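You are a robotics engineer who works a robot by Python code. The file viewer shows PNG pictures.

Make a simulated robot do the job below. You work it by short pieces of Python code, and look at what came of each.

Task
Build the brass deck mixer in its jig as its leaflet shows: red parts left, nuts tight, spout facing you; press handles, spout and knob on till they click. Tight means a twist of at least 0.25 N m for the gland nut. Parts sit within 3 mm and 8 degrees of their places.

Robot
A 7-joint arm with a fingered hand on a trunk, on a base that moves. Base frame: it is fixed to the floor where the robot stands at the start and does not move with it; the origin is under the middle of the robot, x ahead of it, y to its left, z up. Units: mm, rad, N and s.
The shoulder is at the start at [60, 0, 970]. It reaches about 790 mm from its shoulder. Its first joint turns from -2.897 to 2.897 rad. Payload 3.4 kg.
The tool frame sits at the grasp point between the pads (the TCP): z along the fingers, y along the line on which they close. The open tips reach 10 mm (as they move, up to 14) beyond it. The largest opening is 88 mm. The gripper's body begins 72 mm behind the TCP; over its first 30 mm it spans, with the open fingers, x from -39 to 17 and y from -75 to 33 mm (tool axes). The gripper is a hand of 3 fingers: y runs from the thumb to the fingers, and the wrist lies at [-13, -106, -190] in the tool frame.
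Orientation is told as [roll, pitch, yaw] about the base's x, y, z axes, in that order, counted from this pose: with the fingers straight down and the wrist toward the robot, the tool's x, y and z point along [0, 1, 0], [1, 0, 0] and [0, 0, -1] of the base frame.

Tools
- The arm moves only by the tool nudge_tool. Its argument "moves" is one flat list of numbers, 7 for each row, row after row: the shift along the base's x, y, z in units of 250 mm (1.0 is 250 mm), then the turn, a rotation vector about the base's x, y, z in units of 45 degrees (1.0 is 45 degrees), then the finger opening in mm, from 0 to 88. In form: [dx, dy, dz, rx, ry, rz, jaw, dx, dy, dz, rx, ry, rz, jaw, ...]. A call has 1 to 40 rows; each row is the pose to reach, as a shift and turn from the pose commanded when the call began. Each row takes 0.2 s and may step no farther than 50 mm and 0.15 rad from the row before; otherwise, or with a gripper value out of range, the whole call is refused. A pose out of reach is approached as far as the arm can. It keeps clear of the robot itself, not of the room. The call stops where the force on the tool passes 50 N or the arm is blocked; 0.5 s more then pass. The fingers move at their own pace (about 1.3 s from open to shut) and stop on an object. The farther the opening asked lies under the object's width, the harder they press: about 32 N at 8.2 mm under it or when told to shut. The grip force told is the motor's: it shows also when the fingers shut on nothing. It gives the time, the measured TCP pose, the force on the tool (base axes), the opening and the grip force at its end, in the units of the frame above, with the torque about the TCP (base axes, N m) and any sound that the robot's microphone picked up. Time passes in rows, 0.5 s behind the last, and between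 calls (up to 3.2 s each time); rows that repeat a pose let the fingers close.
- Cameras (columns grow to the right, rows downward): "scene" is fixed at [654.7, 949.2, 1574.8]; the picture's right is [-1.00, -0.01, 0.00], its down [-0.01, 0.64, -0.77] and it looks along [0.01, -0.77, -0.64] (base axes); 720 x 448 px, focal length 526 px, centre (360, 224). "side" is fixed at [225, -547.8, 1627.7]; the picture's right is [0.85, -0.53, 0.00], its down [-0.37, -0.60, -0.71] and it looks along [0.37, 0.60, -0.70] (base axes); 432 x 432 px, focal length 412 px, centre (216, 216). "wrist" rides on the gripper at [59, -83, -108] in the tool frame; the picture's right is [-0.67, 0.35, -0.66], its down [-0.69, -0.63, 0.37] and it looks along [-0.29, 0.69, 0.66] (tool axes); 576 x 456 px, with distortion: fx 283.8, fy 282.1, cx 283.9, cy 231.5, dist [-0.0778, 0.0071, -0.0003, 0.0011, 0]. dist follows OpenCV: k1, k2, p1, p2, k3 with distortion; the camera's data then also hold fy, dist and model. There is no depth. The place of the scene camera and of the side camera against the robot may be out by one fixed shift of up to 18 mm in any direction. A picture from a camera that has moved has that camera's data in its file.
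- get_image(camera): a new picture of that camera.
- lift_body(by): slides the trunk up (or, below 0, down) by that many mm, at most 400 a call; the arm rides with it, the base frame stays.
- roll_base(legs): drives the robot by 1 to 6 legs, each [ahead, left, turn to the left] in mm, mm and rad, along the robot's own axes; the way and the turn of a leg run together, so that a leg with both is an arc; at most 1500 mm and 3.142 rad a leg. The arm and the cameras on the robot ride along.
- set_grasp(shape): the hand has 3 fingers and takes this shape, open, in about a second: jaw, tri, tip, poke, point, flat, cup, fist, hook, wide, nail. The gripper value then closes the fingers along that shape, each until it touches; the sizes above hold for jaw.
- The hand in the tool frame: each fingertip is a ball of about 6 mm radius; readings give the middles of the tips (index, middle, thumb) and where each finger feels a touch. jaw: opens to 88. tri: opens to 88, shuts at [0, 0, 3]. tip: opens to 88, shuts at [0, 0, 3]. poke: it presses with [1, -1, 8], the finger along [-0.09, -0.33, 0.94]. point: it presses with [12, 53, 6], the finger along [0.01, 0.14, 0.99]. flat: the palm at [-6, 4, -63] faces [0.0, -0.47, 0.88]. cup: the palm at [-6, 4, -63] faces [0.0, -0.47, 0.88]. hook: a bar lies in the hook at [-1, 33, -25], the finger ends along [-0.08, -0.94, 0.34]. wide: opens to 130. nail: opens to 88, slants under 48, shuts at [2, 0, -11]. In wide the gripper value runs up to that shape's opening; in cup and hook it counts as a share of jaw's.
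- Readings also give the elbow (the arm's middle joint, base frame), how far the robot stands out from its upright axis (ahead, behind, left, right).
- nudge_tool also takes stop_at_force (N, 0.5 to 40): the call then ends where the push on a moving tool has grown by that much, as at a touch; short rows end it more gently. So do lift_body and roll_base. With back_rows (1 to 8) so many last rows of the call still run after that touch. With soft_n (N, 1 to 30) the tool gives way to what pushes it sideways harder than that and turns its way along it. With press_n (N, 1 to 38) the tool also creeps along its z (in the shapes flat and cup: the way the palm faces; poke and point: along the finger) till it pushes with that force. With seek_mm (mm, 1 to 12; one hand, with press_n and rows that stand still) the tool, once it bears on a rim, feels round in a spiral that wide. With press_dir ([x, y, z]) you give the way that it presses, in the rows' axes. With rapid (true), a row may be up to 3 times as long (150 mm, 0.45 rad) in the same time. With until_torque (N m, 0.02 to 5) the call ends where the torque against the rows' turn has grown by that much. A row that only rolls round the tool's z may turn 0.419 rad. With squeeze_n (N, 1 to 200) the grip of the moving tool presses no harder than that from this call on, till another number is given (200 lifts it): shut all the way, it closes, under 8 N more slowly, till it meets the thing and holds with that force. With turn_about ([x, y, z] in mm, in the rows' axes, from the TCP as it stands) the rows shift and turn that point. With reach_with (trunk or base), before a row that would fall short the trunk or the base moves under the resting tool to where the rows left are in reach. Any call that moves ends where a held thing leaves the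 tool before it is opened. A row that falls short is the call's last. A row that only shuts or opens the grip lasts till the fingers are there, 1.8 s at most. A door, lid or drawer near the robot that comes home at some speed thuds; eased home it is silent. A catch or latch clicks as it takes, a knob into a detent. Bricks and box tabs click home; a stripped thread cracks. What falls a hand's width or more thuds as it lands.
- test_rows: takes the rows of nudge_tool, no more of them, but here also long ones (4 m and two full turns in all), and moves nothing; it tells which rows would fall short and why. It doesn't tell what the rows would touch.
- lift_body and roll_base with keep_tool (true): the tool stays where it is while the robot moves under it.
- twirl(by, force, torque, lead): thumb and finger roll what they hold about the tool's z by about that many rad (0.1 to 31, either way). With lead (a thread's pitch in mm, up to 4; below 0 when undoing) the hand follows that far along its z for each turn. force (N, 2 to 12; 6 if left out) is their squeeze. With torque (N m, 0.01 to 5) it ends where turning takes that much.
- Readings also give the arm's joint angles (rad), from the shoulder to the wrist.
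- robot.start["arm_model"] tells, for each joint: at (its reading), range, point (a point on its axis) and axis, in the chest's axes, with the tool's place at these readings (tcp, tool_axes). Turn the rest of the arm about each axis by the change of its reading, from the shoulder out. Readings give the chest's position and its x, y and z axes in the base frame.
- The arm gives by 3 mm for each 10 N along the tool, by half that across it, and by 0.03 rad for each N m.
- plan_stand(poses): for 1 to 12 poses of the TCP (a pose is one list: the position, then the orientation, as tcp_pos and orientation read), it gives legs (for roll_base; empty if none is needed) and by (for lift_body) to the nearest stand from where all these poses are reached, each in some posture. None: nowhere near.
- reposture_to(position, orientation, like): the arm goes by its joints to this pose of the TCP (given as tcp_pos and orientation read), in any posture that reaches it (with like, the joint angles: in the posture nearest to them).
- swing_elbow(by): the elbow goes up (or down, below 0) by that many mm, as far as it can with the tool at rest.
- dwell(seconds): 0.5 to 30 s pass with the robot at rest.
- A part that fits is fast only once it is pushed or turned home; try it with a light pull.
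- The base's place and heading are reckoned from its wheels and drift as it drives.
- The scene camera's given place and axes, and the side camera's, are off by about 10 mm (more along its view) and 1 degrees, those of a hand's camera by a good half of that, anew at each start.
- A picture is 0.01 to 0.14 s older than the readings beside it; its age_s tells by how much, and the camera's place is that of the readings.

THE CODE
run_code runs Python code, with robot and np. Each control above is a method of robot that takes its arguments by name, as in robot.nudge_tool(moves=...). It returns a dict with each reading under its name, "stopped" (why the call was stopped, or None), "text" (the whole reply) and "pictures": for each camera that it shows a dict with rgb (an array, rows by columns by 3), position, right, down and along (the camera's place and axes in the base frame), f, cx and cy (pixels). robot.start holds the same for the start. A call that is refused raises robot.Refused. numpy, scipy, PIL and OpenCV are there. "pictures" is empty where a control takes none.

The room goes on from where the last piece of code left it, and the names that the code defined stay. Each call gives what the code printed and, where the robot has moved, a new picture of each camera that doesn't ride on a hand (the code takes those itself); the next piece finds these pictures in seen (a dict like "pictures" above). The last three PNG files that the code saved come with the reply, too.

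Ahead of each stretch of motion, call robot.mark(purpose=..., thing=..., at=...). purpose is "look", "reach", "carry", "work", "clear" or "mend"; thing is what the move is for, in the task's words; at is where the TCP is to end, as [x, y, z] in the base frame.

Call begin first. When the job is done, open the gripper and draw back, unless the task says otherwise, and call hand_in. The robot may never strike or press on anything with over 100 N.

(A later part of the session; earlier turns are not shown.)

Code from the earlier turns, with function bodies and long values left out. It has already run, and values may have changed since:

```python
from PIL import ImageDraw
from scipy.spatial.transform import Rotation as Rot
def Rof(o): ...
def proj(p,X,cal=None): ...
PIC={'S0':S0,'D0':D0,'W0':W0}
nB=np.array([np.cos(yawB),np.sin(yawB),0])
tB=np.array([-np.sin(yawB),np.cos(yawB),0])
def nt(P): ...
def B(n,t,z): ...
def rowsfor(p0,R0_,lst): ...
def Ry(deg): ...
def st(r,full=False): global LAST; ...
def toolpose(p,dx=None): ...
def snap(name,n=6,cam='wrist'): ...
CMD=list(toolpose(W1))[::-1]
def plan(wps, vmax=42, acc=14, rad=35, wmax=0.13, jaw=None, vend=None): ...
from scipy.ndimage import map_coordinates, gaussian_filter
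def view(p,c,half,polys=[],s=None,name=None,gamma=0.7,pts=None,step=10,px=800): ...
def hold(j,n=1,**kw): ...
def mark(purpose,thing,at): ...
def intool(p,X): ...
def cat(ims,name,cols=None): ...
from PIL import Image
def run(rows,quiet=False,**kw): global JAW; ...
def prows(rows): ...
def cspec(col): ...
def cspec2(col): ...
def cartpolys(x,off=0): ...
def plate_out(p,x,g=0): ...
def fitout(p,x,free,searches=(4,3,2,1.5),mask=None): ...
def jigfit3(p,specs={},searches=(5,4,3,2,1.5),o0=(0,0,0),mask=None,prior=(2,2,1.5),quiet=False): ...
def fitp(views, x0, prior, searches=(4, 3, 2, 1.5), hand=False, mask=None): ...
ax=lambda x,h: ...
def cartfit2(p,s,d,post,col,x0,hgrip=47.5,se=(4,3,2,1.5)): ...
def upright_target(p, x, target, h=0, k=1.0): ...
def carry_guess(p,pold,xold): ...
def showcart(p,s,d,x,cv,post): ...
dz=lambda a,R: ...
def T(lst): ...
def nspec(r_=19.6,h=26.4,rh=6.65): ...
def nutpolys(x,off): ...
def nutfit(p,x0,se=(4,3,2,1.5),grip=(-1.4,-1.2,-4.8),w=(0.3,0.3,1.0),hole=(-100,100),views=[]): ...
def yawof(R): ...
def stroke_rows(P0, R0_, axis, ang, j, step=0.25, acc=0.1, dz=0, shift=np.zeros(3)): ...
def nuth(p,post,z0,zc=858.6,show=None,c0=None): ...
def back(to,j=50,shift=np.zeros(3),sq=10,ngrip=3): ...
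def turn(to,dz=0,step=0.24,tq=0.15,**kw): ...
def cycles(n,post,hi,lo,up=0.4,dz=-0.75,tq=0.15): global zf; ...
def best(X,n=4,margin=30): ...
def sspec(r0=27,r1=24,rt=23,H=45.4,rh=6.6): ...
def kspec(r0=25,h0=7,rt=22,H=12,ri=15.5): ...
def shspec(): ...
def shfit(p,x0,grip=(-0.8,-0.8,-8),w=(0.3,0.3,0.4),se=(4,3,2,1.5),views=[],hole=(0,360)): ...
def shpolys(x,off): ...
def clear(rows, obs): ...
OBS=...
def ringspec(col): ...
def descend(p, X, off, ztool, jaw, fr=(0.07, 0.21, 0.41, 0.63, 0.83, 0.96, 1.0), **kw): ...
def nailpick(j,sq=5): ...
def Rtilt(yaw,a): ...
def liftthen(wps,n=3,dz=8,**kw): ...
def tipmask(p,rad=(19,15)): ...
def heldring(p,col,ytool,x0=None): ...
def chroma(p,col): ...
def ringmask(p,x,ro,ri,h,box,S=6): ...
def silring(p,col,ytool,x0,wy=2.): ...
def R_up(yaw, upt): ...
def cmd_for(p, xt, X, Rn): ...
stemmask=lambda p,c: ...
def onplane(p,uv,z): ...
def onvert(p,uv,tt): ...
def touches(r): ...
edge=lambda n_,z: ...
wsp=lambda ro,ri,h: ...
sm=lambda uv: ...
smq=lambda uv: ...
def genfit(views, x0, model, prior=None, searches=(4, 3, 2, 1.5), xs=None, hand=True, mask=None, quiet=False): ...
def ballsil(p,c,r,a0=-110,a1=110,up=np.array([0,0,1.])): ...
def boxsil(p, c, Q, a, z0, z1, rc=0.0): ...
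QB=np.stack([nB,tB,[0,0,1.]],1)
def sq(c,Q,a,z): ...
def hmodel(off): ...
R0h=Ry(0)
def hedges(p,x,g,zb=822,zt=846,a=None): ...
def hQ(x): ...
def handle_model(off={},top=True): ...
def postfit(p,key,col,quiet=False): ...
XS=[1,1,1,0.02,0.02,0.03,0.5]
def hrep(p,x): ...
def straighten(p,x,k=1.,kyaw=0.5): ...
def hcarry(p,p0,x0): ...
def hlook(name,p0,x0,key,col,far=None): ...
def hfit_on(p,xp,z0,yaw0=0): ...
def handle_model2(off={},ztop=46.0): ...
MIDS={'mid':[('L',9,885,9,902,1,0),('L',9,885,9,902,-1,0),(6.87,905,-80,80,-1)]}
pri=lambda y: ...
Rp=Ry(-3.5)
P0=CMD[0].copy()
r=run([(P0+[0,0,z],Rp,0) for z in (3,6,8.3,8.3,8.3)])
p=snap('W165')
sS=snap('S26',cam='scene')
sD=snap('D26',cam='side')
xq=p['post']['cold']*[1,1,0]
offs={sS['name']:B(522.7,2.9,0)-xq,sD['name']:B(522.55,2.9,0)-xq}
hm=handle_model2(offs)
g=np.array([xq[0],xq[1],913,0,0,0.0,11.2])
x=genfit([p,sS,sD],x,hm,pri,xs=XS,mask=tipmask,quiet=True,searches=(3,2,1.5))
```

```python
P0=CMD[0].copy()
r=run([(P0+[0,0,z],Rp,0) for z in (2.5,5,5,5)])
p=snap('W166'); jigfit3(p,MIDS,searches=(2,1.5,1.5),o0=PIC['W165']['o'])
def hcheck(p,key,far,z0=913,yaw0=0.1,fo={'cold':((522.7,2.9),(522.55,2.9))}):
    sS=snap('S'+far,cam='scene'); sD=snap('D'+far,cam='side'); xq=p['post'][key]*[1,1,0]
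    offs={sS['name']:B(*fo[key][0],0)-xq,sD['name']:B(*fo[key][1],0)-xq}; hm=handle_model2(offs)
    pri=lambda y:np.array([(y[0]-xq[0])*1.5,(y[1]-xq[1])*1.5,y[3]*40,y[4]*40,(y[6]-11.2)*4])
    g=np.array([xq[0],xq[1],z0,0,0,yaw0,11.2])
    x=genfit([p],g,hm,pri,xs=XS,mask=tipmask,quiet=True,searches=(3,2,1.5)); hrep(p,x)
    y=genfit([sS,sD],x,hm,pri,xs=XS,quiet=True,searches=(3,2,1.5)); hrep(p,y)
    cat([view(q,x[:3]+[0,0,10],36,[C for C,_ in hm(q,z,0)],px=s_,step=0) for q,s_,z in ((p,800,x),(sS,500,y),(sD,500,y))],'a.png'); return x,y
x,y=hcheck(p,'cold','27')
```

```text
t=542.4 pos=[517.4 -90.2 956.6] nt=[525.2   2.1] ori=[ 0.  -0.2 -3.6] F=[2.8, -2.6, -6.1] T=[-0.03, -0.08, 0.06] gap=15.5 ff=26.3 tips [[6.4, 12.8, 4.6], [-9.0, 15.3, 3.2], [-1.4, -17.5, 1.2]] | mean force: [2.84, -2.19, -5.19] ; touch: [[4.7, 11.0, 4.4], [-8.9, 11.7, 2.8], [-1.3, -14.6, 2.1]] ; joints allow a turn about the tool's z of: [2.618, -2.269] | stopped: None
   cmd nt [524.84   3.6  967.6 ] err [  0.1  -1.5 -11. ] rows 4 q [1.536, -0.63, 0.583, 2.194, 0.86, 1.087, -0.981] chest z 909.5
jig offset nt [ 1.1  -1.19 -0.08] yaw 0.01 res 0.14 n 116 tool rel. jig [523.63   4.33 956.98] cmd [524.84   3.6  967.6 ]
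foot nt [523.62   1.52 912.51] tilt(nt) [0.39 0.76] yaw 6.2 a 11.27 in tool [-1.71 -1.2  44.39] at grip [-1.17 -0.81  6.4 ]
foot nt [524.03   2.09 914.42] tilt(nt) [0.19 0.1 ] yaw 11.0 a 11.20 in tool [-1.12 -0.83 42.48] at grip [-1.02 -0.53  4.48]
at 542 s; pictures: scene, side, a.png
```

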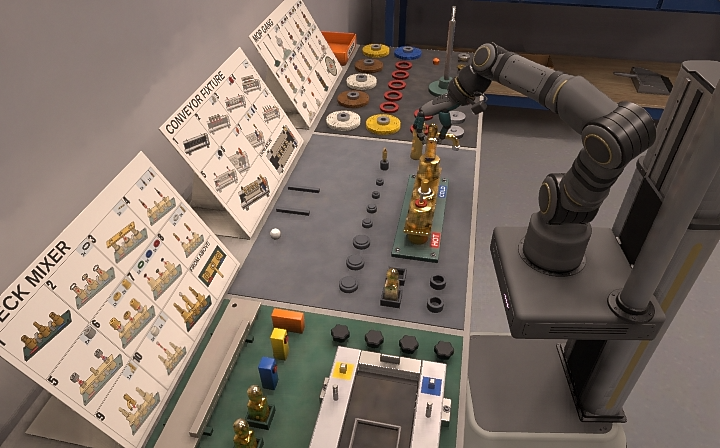

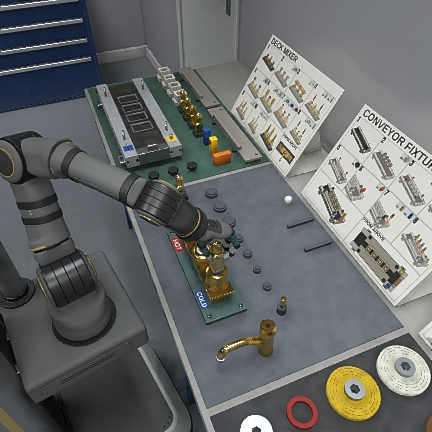

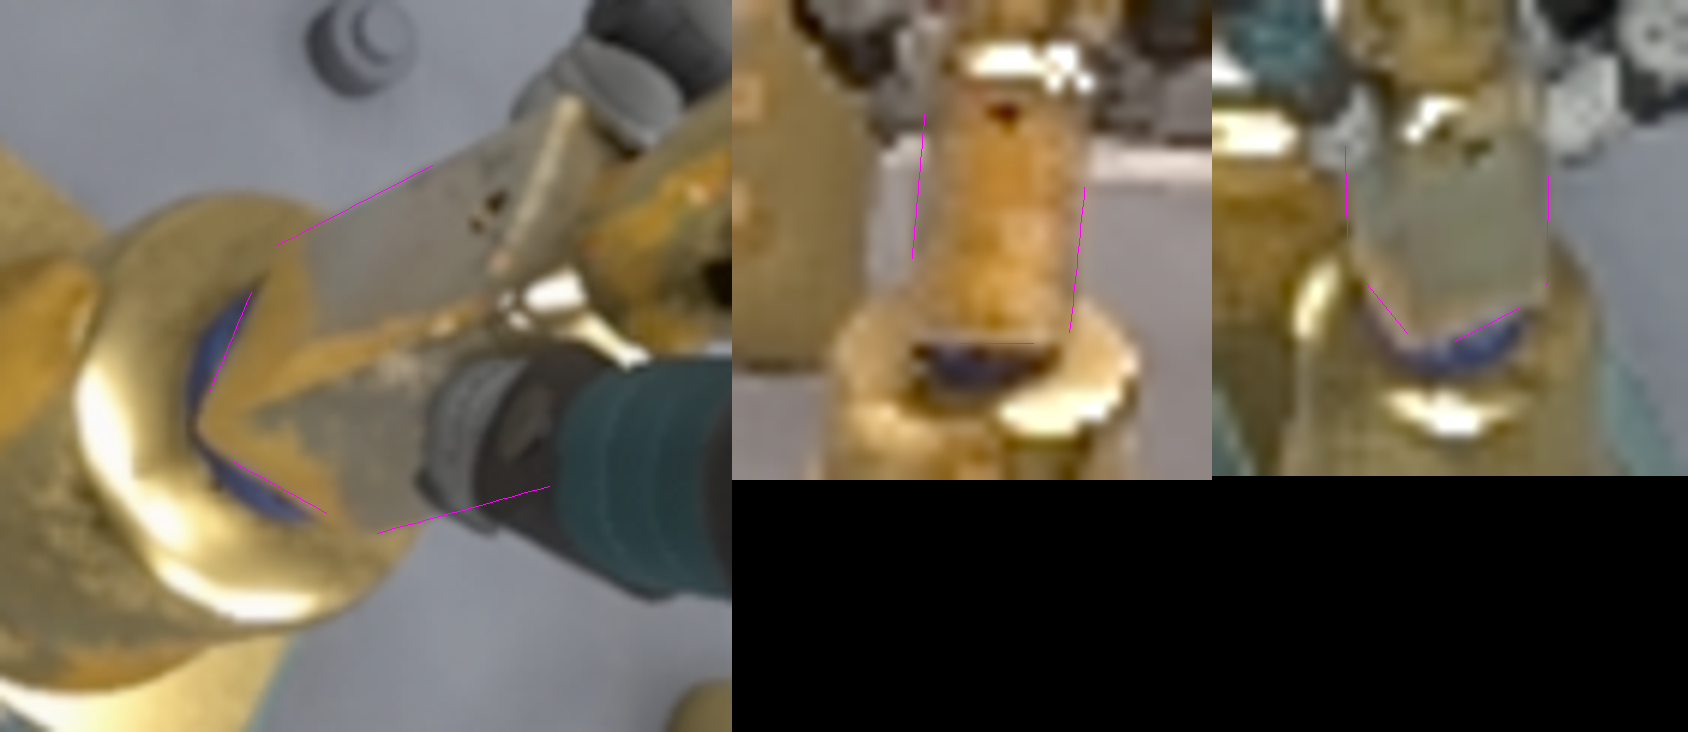

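```python
P0=CMD[0].copy()+B(-0.5,0.3,-2.5)
r=run([(P0,Ry(a),0) for a in (-5,-7,-9,-11,-13,-13)],until_torque=0.15)
if r['stopped']: CMD[1]=Rof(r['orientation'])
p=snap('W167'); jigfit3(p,MIDS,searches=(2,1.5,1.5),o0=PIC['W166']['o'])
x,y=hcheck(p,'cold','28',yaw0=0.08)
```

```text
t=544.1 pos=[518.2 -87.9 956.7] nt=[525.6   4.5] ori=[ -0.1  -0.2 -12.9] F=[5.1, -1.8, 1.0] T=[0.01, -0.1, 0.2] gap=15.2 ff=26.3 tips [[6.3, 12.9, 4.7], [-8.9, 16.7, 3.7], [-4.0, -17.1, 1.4]] | touch: [[5.8, 9.8, 3.9], [-9.6, 14.1, 3.9], [-4.6, -14.3, 2.1]] ; joints allow a turn about the tool's z of: [2.443, -2.443] | stopped: None
   cmd nt [524.34   3.9  965.1 ] err [ 1.34  0.42 -8.4 ] rows 6 q [1.569, -0.71, 0.628, 2.215, 0.843, 1.047, -0.805] chest z 909.6
jig offset nt [ 2.75  0.16 -3.46] yaw 0.17 res 0.32 n 129 tool rel. jig [522.62   4.89 959.67] cmd [524.34   3.9  965.1 ]
foot nt [525.46   2.71 913.34] tilt(nt) [-0.39 -0.48] yaw 1.8 a 11.04 in tool [-2.19  0.41 42.87] at grip [-2.62  0.39  4.87]
foot nt [525.9    3.36 914.44] tilt(nt) [-0.04  0.08] yaw 11.0 a 11.23 in tool [-1.46  0.7  41.77] at grip [-1.47  0.83  3.77]
at 544 s; pictures: scene, side, a.png
```

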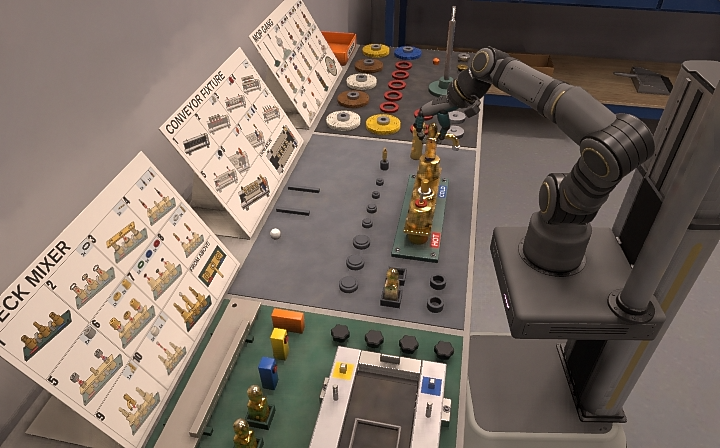

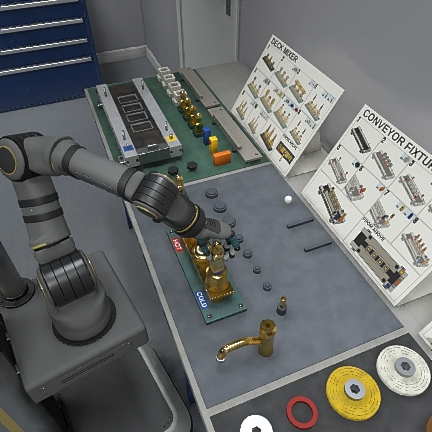

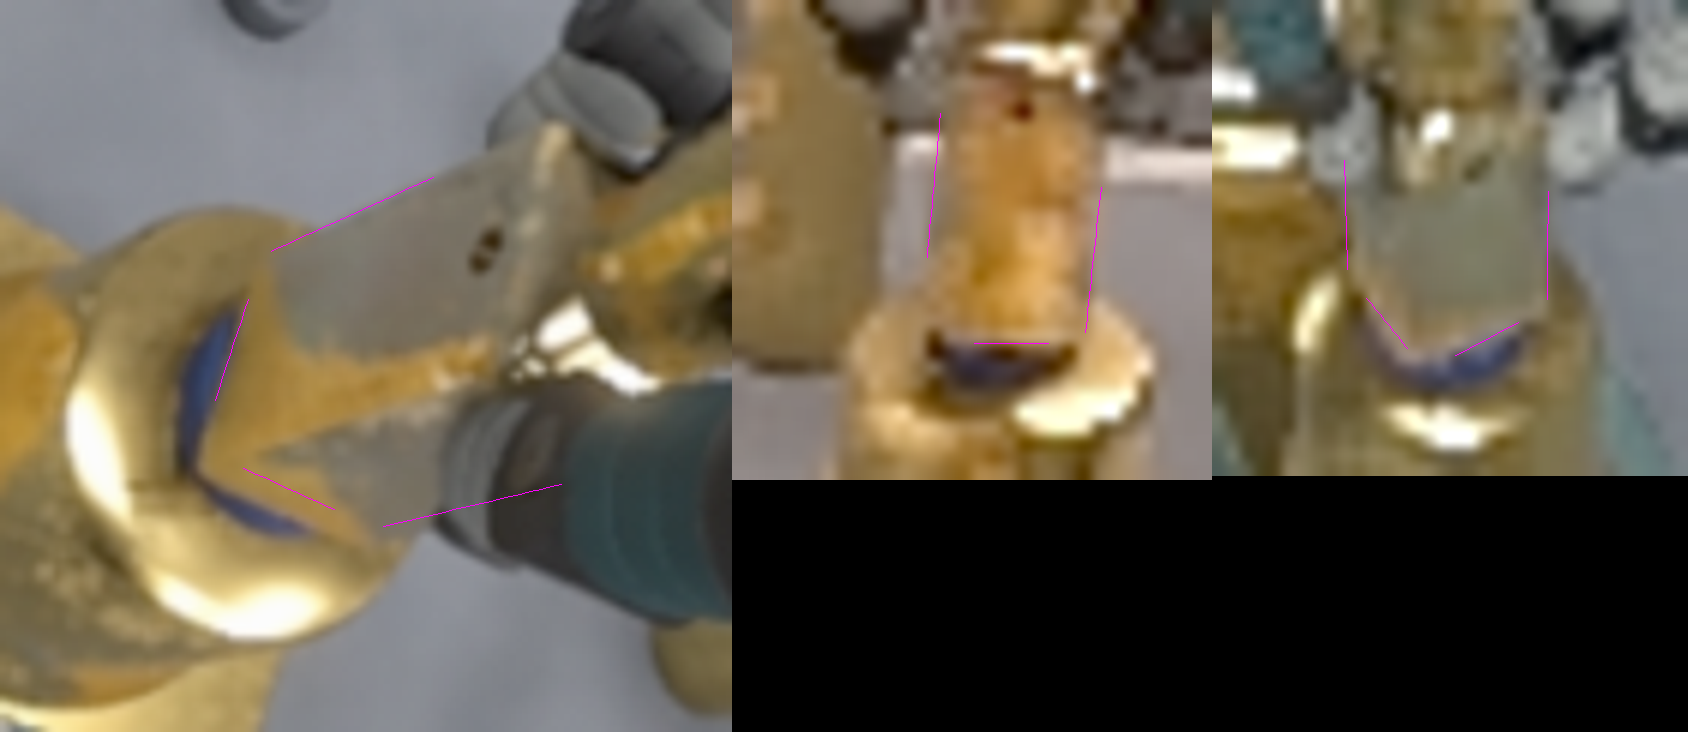

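```python
def rectify(p,c,z,half=20,s=15,gamma=0.7):
    g=np.arange(-half,half,1/s); N_,T_=np.meshgrid(g[::-1],g[::-1],indexing='ij')
    X=c*[1,1,0]+N_.reshape(-1,1)*nB+T_.reshape(-1,1)*tB+[0,0,z]; uv=proj(p,X)
    a=np.asarray(p['flt'] if 'flt' in p else p['rgb'],np.float32)
    im=np.stack([map_coordinates(a[...,k],[uv[:,1],uv[:,0]],order=3,mode='nearest') for k in range(3)],-1).reshape(len(g),len(g),3)
    I=Image.fromarray(np.uint8(255*np.clip(im/255,0,1)**gamma)); d=ImageDraw.Draw(I)
    for v in (-11.3,11.3):
        k=(half-v)*s
        for q in range(0,len(g),12): d.point((k,q),fill=(255,0,255)); d.point((q,k),fill=(255,0,255)); d.point((k,q+1),fill=(255,0,255)); d.point((q+1,k),fill=(255,0,255))
    return I,im
L=[('W158',B(522.55,2.37,0),940.7),('W164',PIC['W164']['post']['cold'],915),('W165',PIC['W165']['post']['cold'],913),('W166',PIC['W166']['post']['cold'],913),('W167',B(524.3,2,0),913)]
cat([rectify(PIC[k],c,z,18,10)[0] for k,c,z in L]+[rectify(PIC[k],c,z+44,18,10)[0] for k,c,z in L],'a.png',5)
cat([rectify(PIC[k],B(522.7,2.9,0),z,22,8)[0] for k,z in (('S21',940.7),('S25',915),('S26',913),('S27',913),('S28',913),('D21',940.7),('D25',915),('D26',913),('D27',913),('D28',913))],'b.png',5)
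```

```text
at 544 s; pictures: a.png, b.png
```

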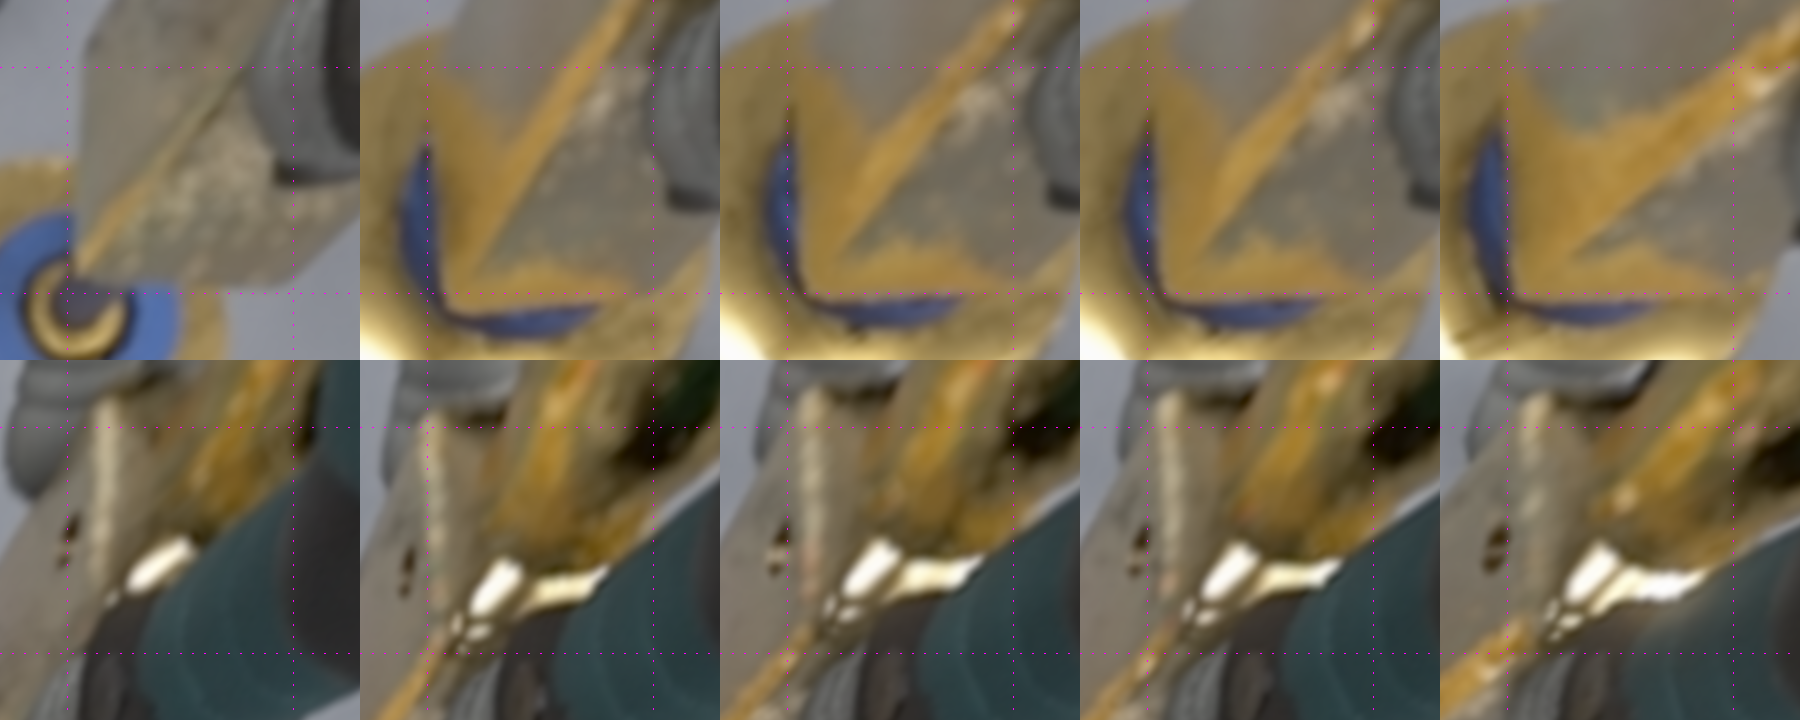

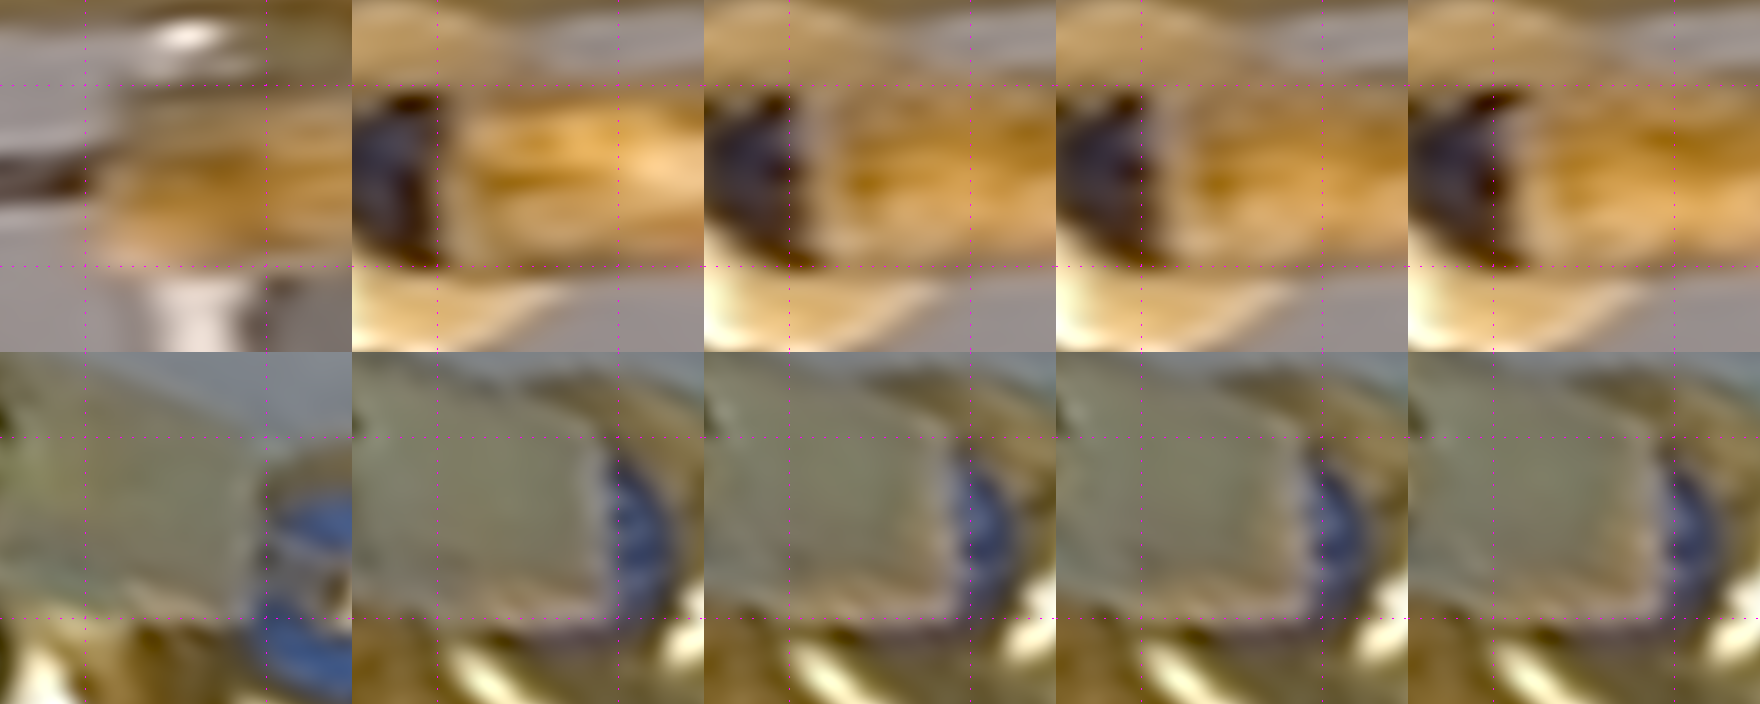

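```python
m_=hmodel({})
xa=genfit([PIC['W154'],PIC['W155'],PIC['W156']],[553.6,362.4,0,11.3,879.7,9.8],m_,prior=lambda y:np.array([(y[3]-11.3)*3,(y[4]-879.7)*2,(y[5]-9.8)*1,y[2]*10]),xs=[1,1,0.05,1,1,1],mask=tipmask)
cat([view(PIC[k],B(xa[0],xa[1],848),50,[C for C,_ in m_(PIC[k],xa,0)],px=600,step=0) for k in ('W154','W155')]+[rectify(PIC['W155'],B(xa[0],xa[1],0),848,20,12)[0]],'a.png')
CMD[0]=np.array(LAST['tcp_pos']); P0=CMD[0].copy()
H1=B(xa[0],xa[1],0); tg=H1+[0,0,844.5]-R0h@np.array([-1.8,-0.3,0])
rows=plan([(P0+B(-1,0,68),Ry(-8),18),(B(565,190,1000),Ry(0),70),(tg+B(0,-3,75),R0h,25),(tg,R0h)],jaw=44)
prows(rows); OBS['coldh']=(523.2,2.5,12,1000); OBS.pop('h2',None)
clear(rows[3:],{k:OBS[k] for k in ['hotstem','coldh']})
print(robot.test_rows(moves=rowsfor(CMD[0],CMD[1],rows))['text'].split('\nfingertips')[0])
```

```text
genfit [555.72 362.25   0.    10.98 879.61   9.  ] res 0.18 n 195
[525.4   4.5 966.9] yaw -12.2 j 44 wd 215
[525.1   4.5 991.7] yaw -10.4 j 44 wd 216
[ 527.2   16.5 1022.6] yaw -7.5 j 44 wd 215
[ 535.7   55.7 1017.9] yaw -5.8 j 44 wd 212
[ 544.3   94.9 1012.7] yaw -4.1 j 44 wd 216
[ 552.7  134.2 1007.3] yaw -2.4 j 44 wd 225
[558.9 173.3 999.1] yaw -0.7 j 44 wd 238
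[561.9 211.8 987.3] yaw -0.0 j 44 wd 253
[561.9 249.3 972.1] yaw -0.0 j 44 wd 270
[560.  285.9 954.9] yaw -0.0 j 44 wd 289
[558.  322.5 937.7] yaw -0.0 j 44 wd 310
[556.3 355.7 915.8] yaw -0.0 j 44 wd 333
[556.  362.7 879.4] yaw -0.0 j 44 wd 337
[556.  363.6 854.7] yaw -0.0 j 44 wd 338
[556.  364.  844.5] yaw -0.0 j 44 wd 338
   clearance hotstem 39 (4, array([-24., -40.,  10.]))
   clearance coldh 34 (0, array([-24., -40.,  10.]))
every row is in reach
at 544 s; pictures: scene, side, a.png
```

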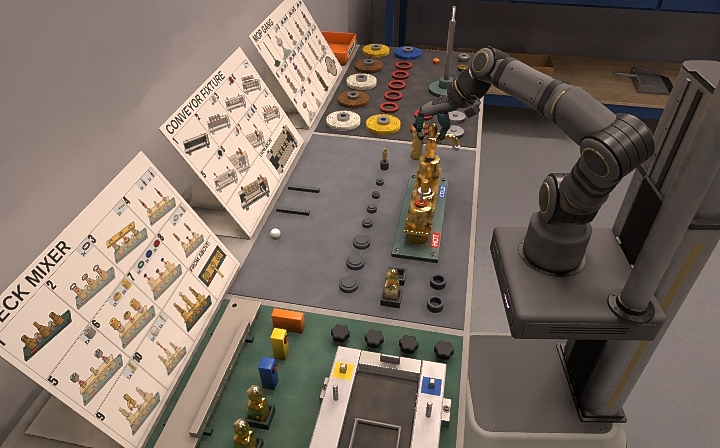

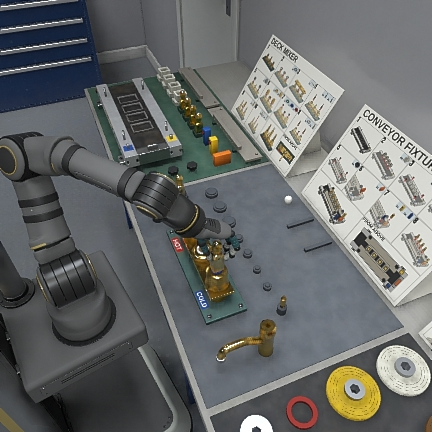

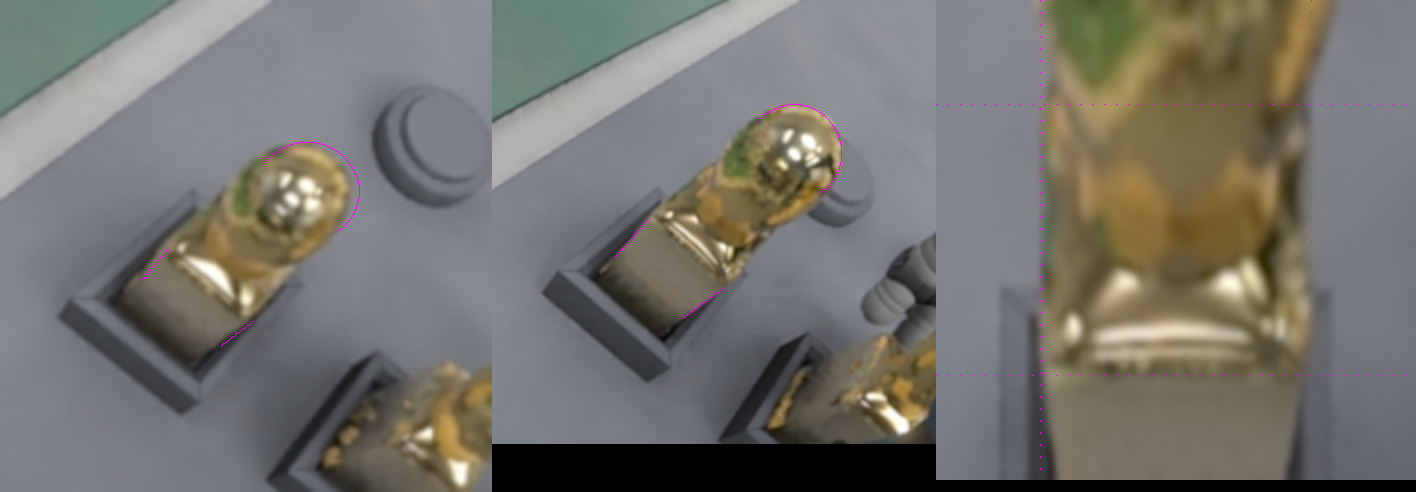

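```python
mark('clear','handle',P0+[0,0,68])
r=hold(44,1)
H1=B(554.7,362.3,0); tg=H1+[0,0,844.5]-R0h@np.array([-1.8,-0.3,0])-B(0,0.8,0)
rows=plan([(P0+B(0,0,70),Ry(-8),18),(B(580,170,1000),Ry(0),70),(tg+B(0,-2,78),R0h,25),(tg,R0h)],jaw=44)
mark('reach','second handle',tg)
r=run(rows)
p=snap('W168')
def htop_model(p,x,g):
    c=B(x[0],x[1],0); Q=QB@Rot.from_euler('z',x[2]).as_matrix()
    return [(boxsil(p,c,Q,x[3]+g,826,845,1.5)[k],0) for k in (0,1)]
R,t=toolpose(p)
cat([view(p,H1+[0,0,840],40,[(sq(H1,QB,11.2,z),(0,255,255)) for z in (847.6,)]+boxsil(p,H1,QB,11.2,822,846,1.5),px=800,step=0),rectify(p,H1,847.6,20,16)[0],rectify(PIC['W157'],B(520.4,5.5,0),947.7+44,20,10)[0]],'a.png'); print(intool(p,H1+[0,0,842]))
```

```text
t=546.0 pos=[517.7 -87.8 956.7] nt=[525.1   4.6] ori=[ -0.2  -0.3 -12.9] F=[-0.5, 0.3, -0.1] T=[-0.01, 0.01, 0.0] gap=44.3 ff=0.2 tips [[5.0, 27.8, 4.5], [-8.5, 27.4, 2.9], [0.0, -30.0, 2.5]] | mean force: [1.09, -0.83, 0.29] ; joints allow a turn about the tool's z of: [2.443, -2.443] | stopped: None
   cmd nt [525.58   4.54 956.7 ] err [-0.5  0.1  0. ] rows 1 q [1.569, -0.71, 0.628, 2.217, 0.843, 1.045, -0.805] chest z 908.3
t=549.6 pos=[609.4 261.5 844.5] nt=[554.  364.5] ori=[ 0.1 -0.1 -0.4] F=[0.6, 1.6, 0.2] T=[-0.01, -0.02, -0.01] gap=44.3 ff=0.2 tips [[5.0, 27.8, 4.5], [-8.5, 27.4, 2.9], [0.0, -30.0, 2.5]] | joints allow a turn about the tool's z of: [1.92, -3.142] | stopped: None
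   cmd nt [555.  363.3 844.5] err [-0.81  1.4   0.  ] rows 15 q [1.248, -1.169, 1.342, 2.042, 1.122, 0.932, -0.014] chest z 907.3
[-2.33  1.04  2.22]
at 550 s; pictures: scene, side, a.png
```

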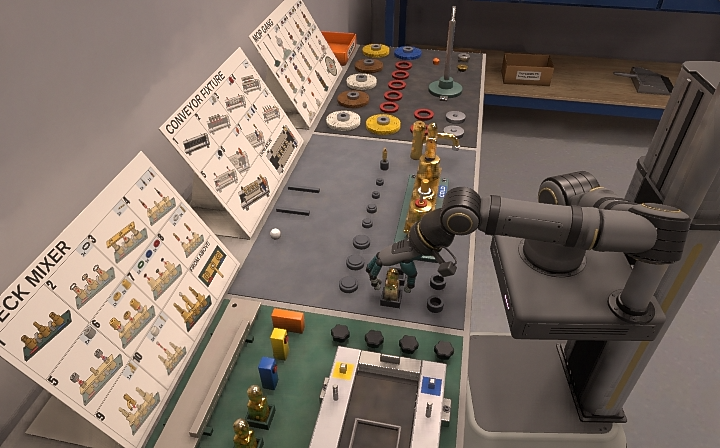

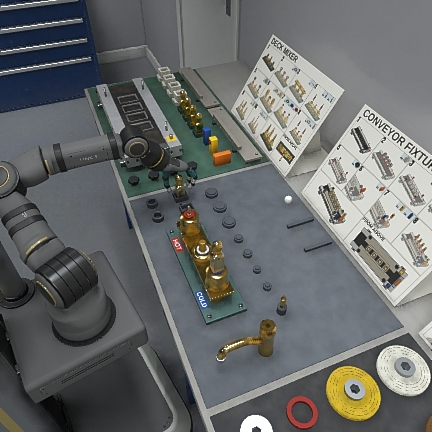

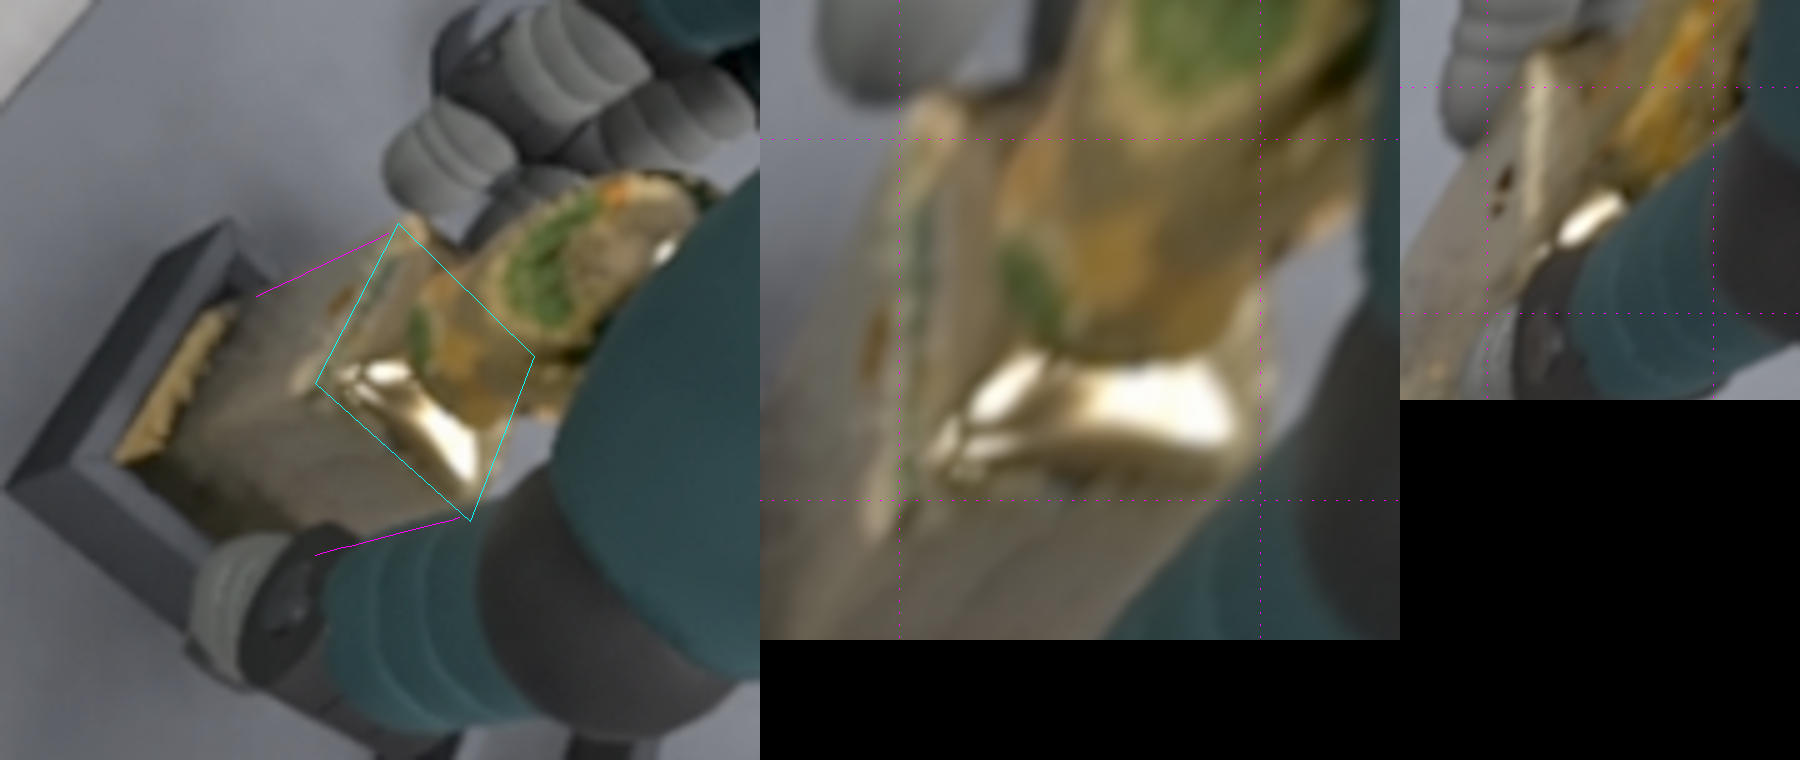

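```python
r=hold(0,1,squeeze_n=26)
P0=CMD[0].copy(); off=np.array([-2.3,0.3,40.8])
tgt=B(523.4,182.3,947)-R0h@off
rows=plan([(P0+B(-0.3,0.5,48),R0h,18),(B(545,250,995),R0h,45),(tgt+B(3,12,6),R0h,10),(tgt,R0h)],vmax=38,acc=11)
prows(rows)
print(robot.test_rows(moves=rowsfor(CMD[0],CMD[1],rows+[(tgt-[0,0,z],R0h,0) for z in (15,30,48)]))['text'].split('\nfingertips')[0])
for k in ['hotstem','hotsh']:
    n_,t_,r_,z_=OBS[k]; dd=[]
    for P,R,j in rows:
        b=nt(P+R@off); dh=np.hypot(b[0]-n_,b[1]-t_)-r_-16; dv=b[2]-z_; dd.append(np.hypot(dh,dv) if dh>0 and dv>0 else max(dh,dv))
    print(k,np.round(min(dd)),np.argmin(dd))
```

```text
t=551.4 pos=[608.8 259.8 844.8] nt=[553.7 362.8] ori=[ 0.1 -0.1 -0.5] F=[1.5, -2.7, 0.2] T=[-0.03, -0.01, -0.13] gap=16.4 ff=25.6 tips [[10.6, 13.6, 3.0], [-8.0, 16.2, 2.1], [0.2, -16.6, 2.4]] | mean force: [0.71, -0.17, 0.03] ; touch: [[10.8, 11.8, 3.3], [-7.5, 13.5, 3.3], [-0.7, -13.1, 2.0]] ; joints allow a turn about the tool's z of: [1.92, -3.142] | stopped: None
   cmd nt [555.  363.3 844.5] err [-1.41 -0.3   0.3 ] rows 1 q [1.248, -1.169, 1.342, 2.046, 1.122, 0.93, -0.012] chest z 907.3
[554.9 363.4 853.3] yaw -0.0 j 0 wd 337
[554.8 363.6 873.5] yaw -0.0 j 0 wd 337
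[553.8 353.2 901.8] yaw -0.0 j 0 wd 328
[551.5 326.3 926.3] yaw -0.0 j 0 wd 308
[549.2 299.2 950.6] yaw -0.0 j 0 wd 288
[546.6 271.9 974.5] yaw -0.0 j 0 wd 269
[540.8 240.5 991.8] yaw -0.0 j 0 wd 247
[531.3 211.3 994.1] yaw -0.0 j 0 wd 225
[525.1 192.3 991.4] yaw -0.0 j 0 wd 212
[523.1 184.6 987.8] yaw -0.0 j 0 wd 207
every row is in reach
hotstem 9.0 9
hotsh 39.0 9
at 551 s; pictures: scene, side
```

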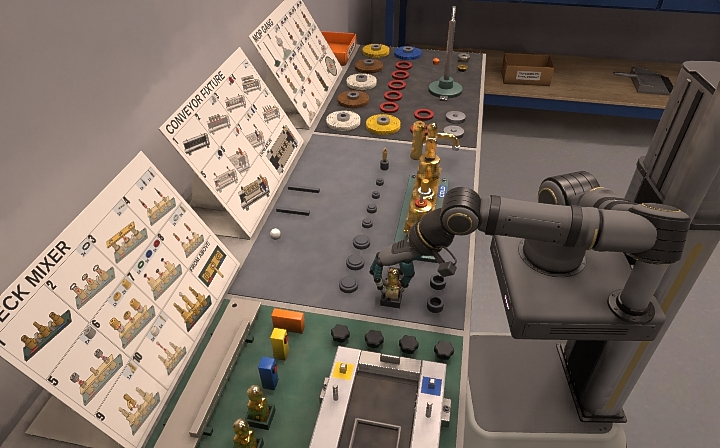

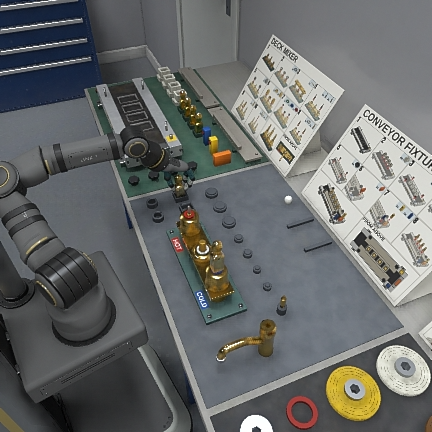

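```python
p=snap('W169'); sS=snap('S29',cam='scene'); sD=snap('D29',cam='side'); R,t=toolpose(p)
cat([view(p,H1+[0,0,840],40,[(sq(H1,QB,11.2,z),(0,255,255)) for z in (847.6,)],px=800,step=0,pts=[tuple(proj(p,t+R@q)) for q in p['tips']]),rectify(p,H1,847.6,24,12)[0],view(sS,H1+[0,0,845],45,px=450,step=0)],'a.png')
print(robot.get_image(camera='scene')['text'][:600])
```

```text
taken
at 551 s; pictures: a.png
```

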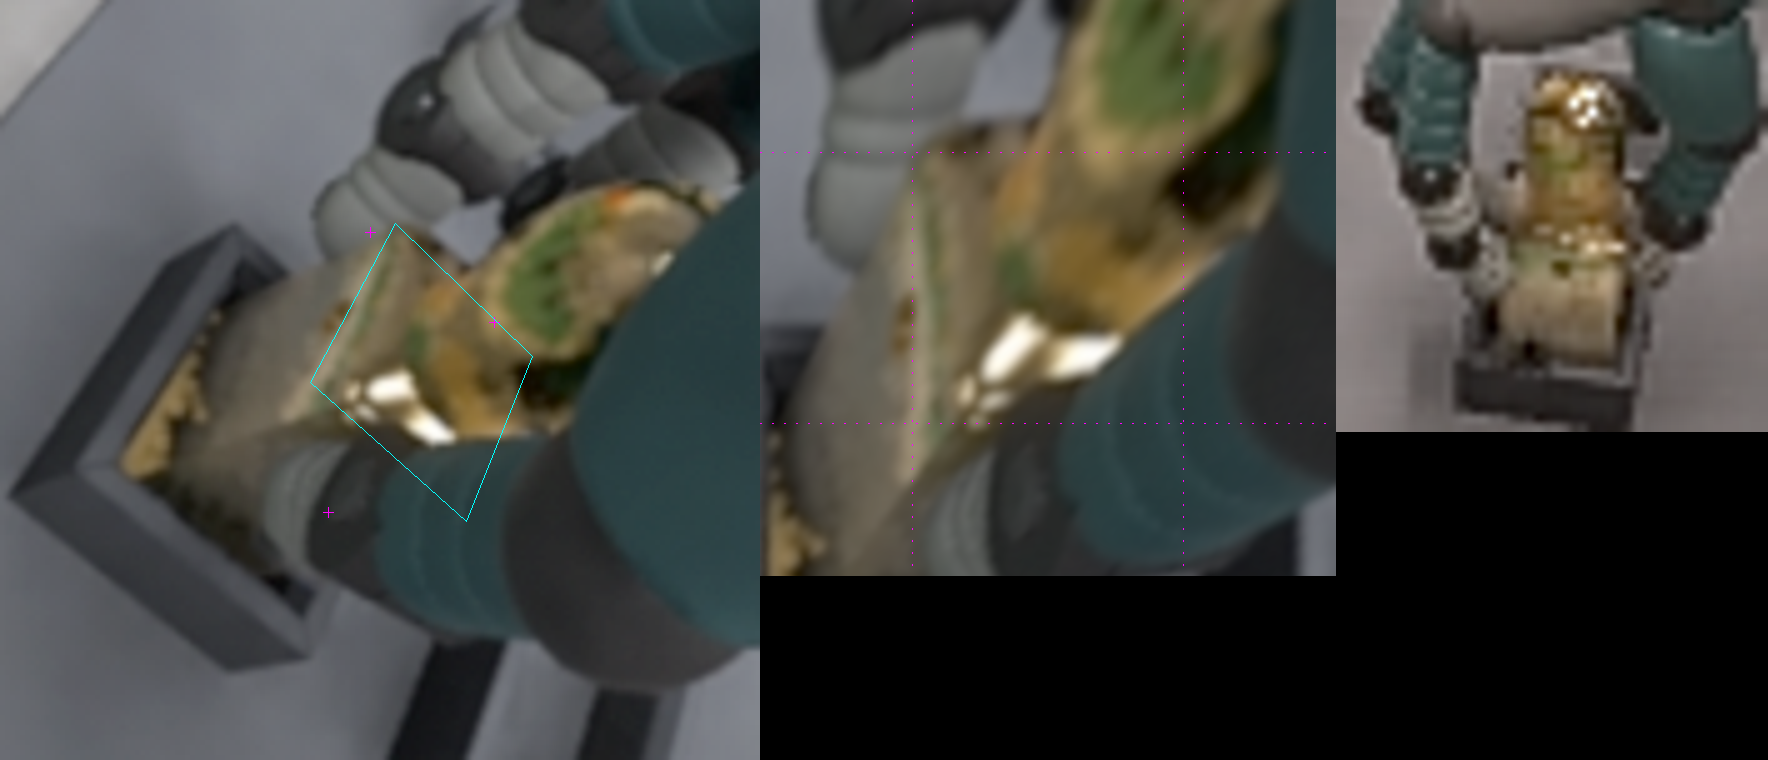

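```python
mark('mend','second handle',CMD[0])
r=hold(29,1)
r=hold(0,1,squeeze_n=13)
p=snap('W170'); R,t=toolpose(p)
cat([view(p,H1+[0,0,840],40,[(sq(H1,QB,11.2,z),(0,255,255)) for z in (847.6,)],px=800,step=0,pts=[tuple(proj(p,t+R@q)) for q in p['tips']]),rectify(p,H1,847.6,24,12)[0]],'a.png'); print(intool(p,H1+[0,0,842]))
```

```text
t=552.9 pos=[608.9 259.9 843.8] nt=[553.7 362.9] ori=[ 0.  -0.2 -0.2] F=[0.5, -0.1, 0.1] T=[-0.02, 0.03, 0.0] gap=30.0 ff=0.1 tips [[5.9, 19.1, 2.4], [-9.3, 20.8, 3.5], [0.1, -22.1, 2.0]] | mean force: [0.94, -0.51, 0.27] ; joints allow a turn about the tool's z of: [1.92, -3.142] | stopped: None
   cmd nt [555.  363.3 844.5] err [-1.31 -0.2  -0.7 ] rows 1 q [1.244, -1.168, 1.342, 2.046, 1.124, 0.929, -0.019] chest z 907.3
t=554.0 pos=[609.3 259.7 843.7] nt=[554.2 362.7] ori=[ 0.  -0.2 -0.2] F=[1.1, -0.7, -1.0] T=[0.0, -0.02, 0.03] gap=20.5 ff=12.5 tips [[4.2, 15.1, 3.0], [-9.7, 15.7, 4.5], [0.1, -16.4, 2.0]] | mean force: [0.81, -0.42, 0.11] ; touch: [[5.2, 12.5, 3.6], [-10.7, 11.9, 3.6], [-0.1, -13.3, 2.3]] ; joints allow a turn about the tool's z of: [1.92, -3.142] | stopped: None
   cmd nt [555.  363.3 844.5] err [-0.91 -0.4  -0.8 ] rows 1 q [1.246, -1.168, 1.344, 2.046, 1.124, 0.927, -0.019] chest z 907.3
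[-1.1   0.87  1.63]
at 554 s; pictures: scene, side, a.png
```

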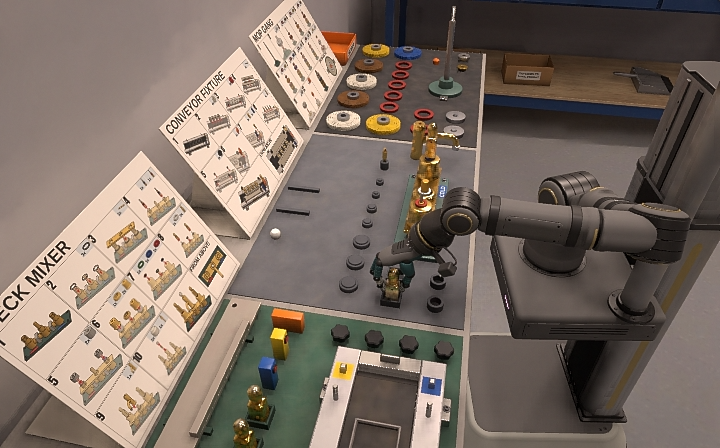

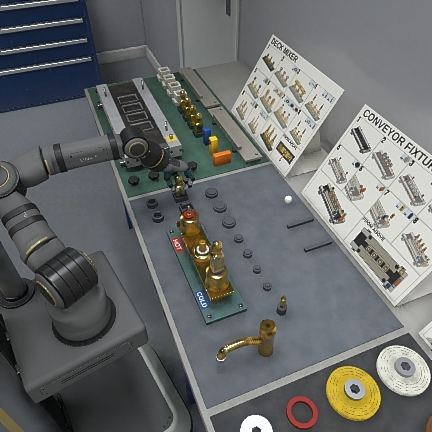

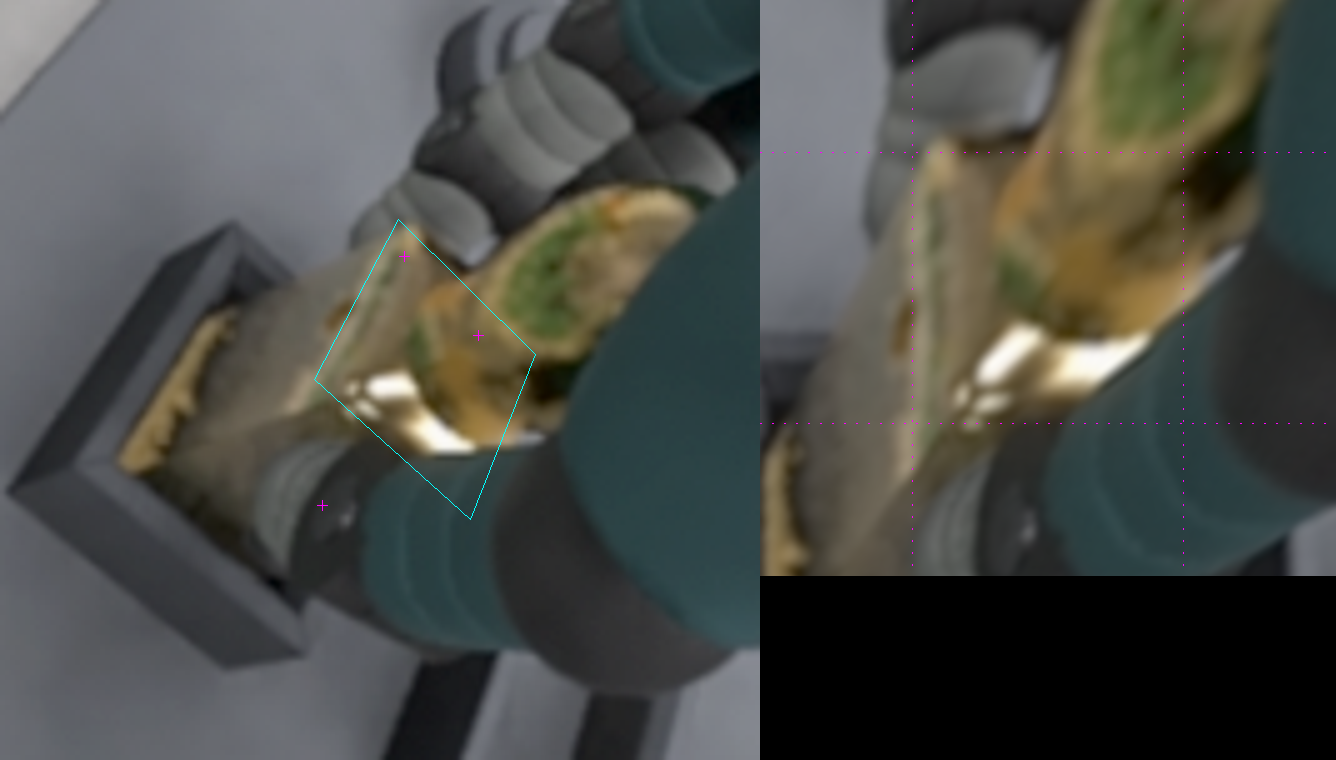

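```python
P0=CMD[0].copy(); off=np.array([-2.1,0.,40.2])
tgt=B(523.6,182.0,946)-R0h@off
rows=plan([(P0+B(-0.3,0.3,48),R0h,18),(B(545,250,995),R0h,45),(tgt+B(3,12,6),R0h,10),(tgt,R0h)],vmax=38,acc=11)
mark('carry','second handle',tgt-[0,0,32])
r=run(rows)
p=snap('W171'); R,t=toolpose(p); c=t+R@off
xp,cp=postfit(p,'hot','red'); tc=touches(r); ym=(np.mean([t_[1] for t_ in tc[:2]])+tc[2][1])/2
pri=lambda y:np.array([(intool(p,y[:3]+hQ(y)[:,2]*38)[1]-ym)*1.5,(y[6]-11.2)*4,y[5]*20,(intool(p,y[:3])[2]-40.2)*1.0])
x=genfit([p],np.array(list(c)+[0,0,0,11.2]),handle_model(),pri,xs=XS,mask=tipmask,quiet=True); hrep(p,x)
jigfit3(p,MIDS); print(nt(p['post']['hot']))
cat([Image.fromarray(p['rgb']),view(p,c,40,[C for C,_ in handle_model()(p,x,0)]+cp[0],px=800,step=0),rectify(p,x[:3],x[2],20,12)[0]],'a.png')
```

```text
t=556.7 pos=[545.2  88.8 985.7] nt=[521.1 183.2] ori=[ 0.1 -0.2 -0.2] F=[-0.3, 0.1, -2.7] T=[0.0, 0.0, 0.01] gap=19.6 ff=12.9 tips [[6.3, 15.2, 3.5], [-9.6, 16.3, 3.3], [0.2, -18.0, 1.6]] | touch: [[5.4, 10.6, 3.4], [-10.5, 11.7, 3.2], [-0.2, -14.0, 1.9]] ; joints allow a turn about the tool's z of: [1.92, 0.0] | stopped: None
   cmd nt [523.6 184.1 986.2] err [-2.61 -0.41 -0.5 ] rows 10 q [1.286, -1.007, 0.709, 2.147, 0.92, 1.251, -0.515] chest z 910.3
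fit nt [523.09 182.51   0.  ]  in tool [ -2.99  -1.75 985.22]  res 0.38 n 146
foot nt [519.23 183.56 945.07] tilt(nt) [ 0.75 -0.07] yaw 1.3 a 11.29 in tool [-0.55 -2.11 40.15] at grip [-0.55 -1.47  2.16]
jig offset nt [ 0.21 -1.39 -1.39] yaw 0.32 res 0.15 n 151 tool rel. jig [520.99 185.45 986.61] cmd [523.6 184.1 986.2]
[523.3  181.78  -1.39]
at 557 s; pictures: scene, side, a.png
```

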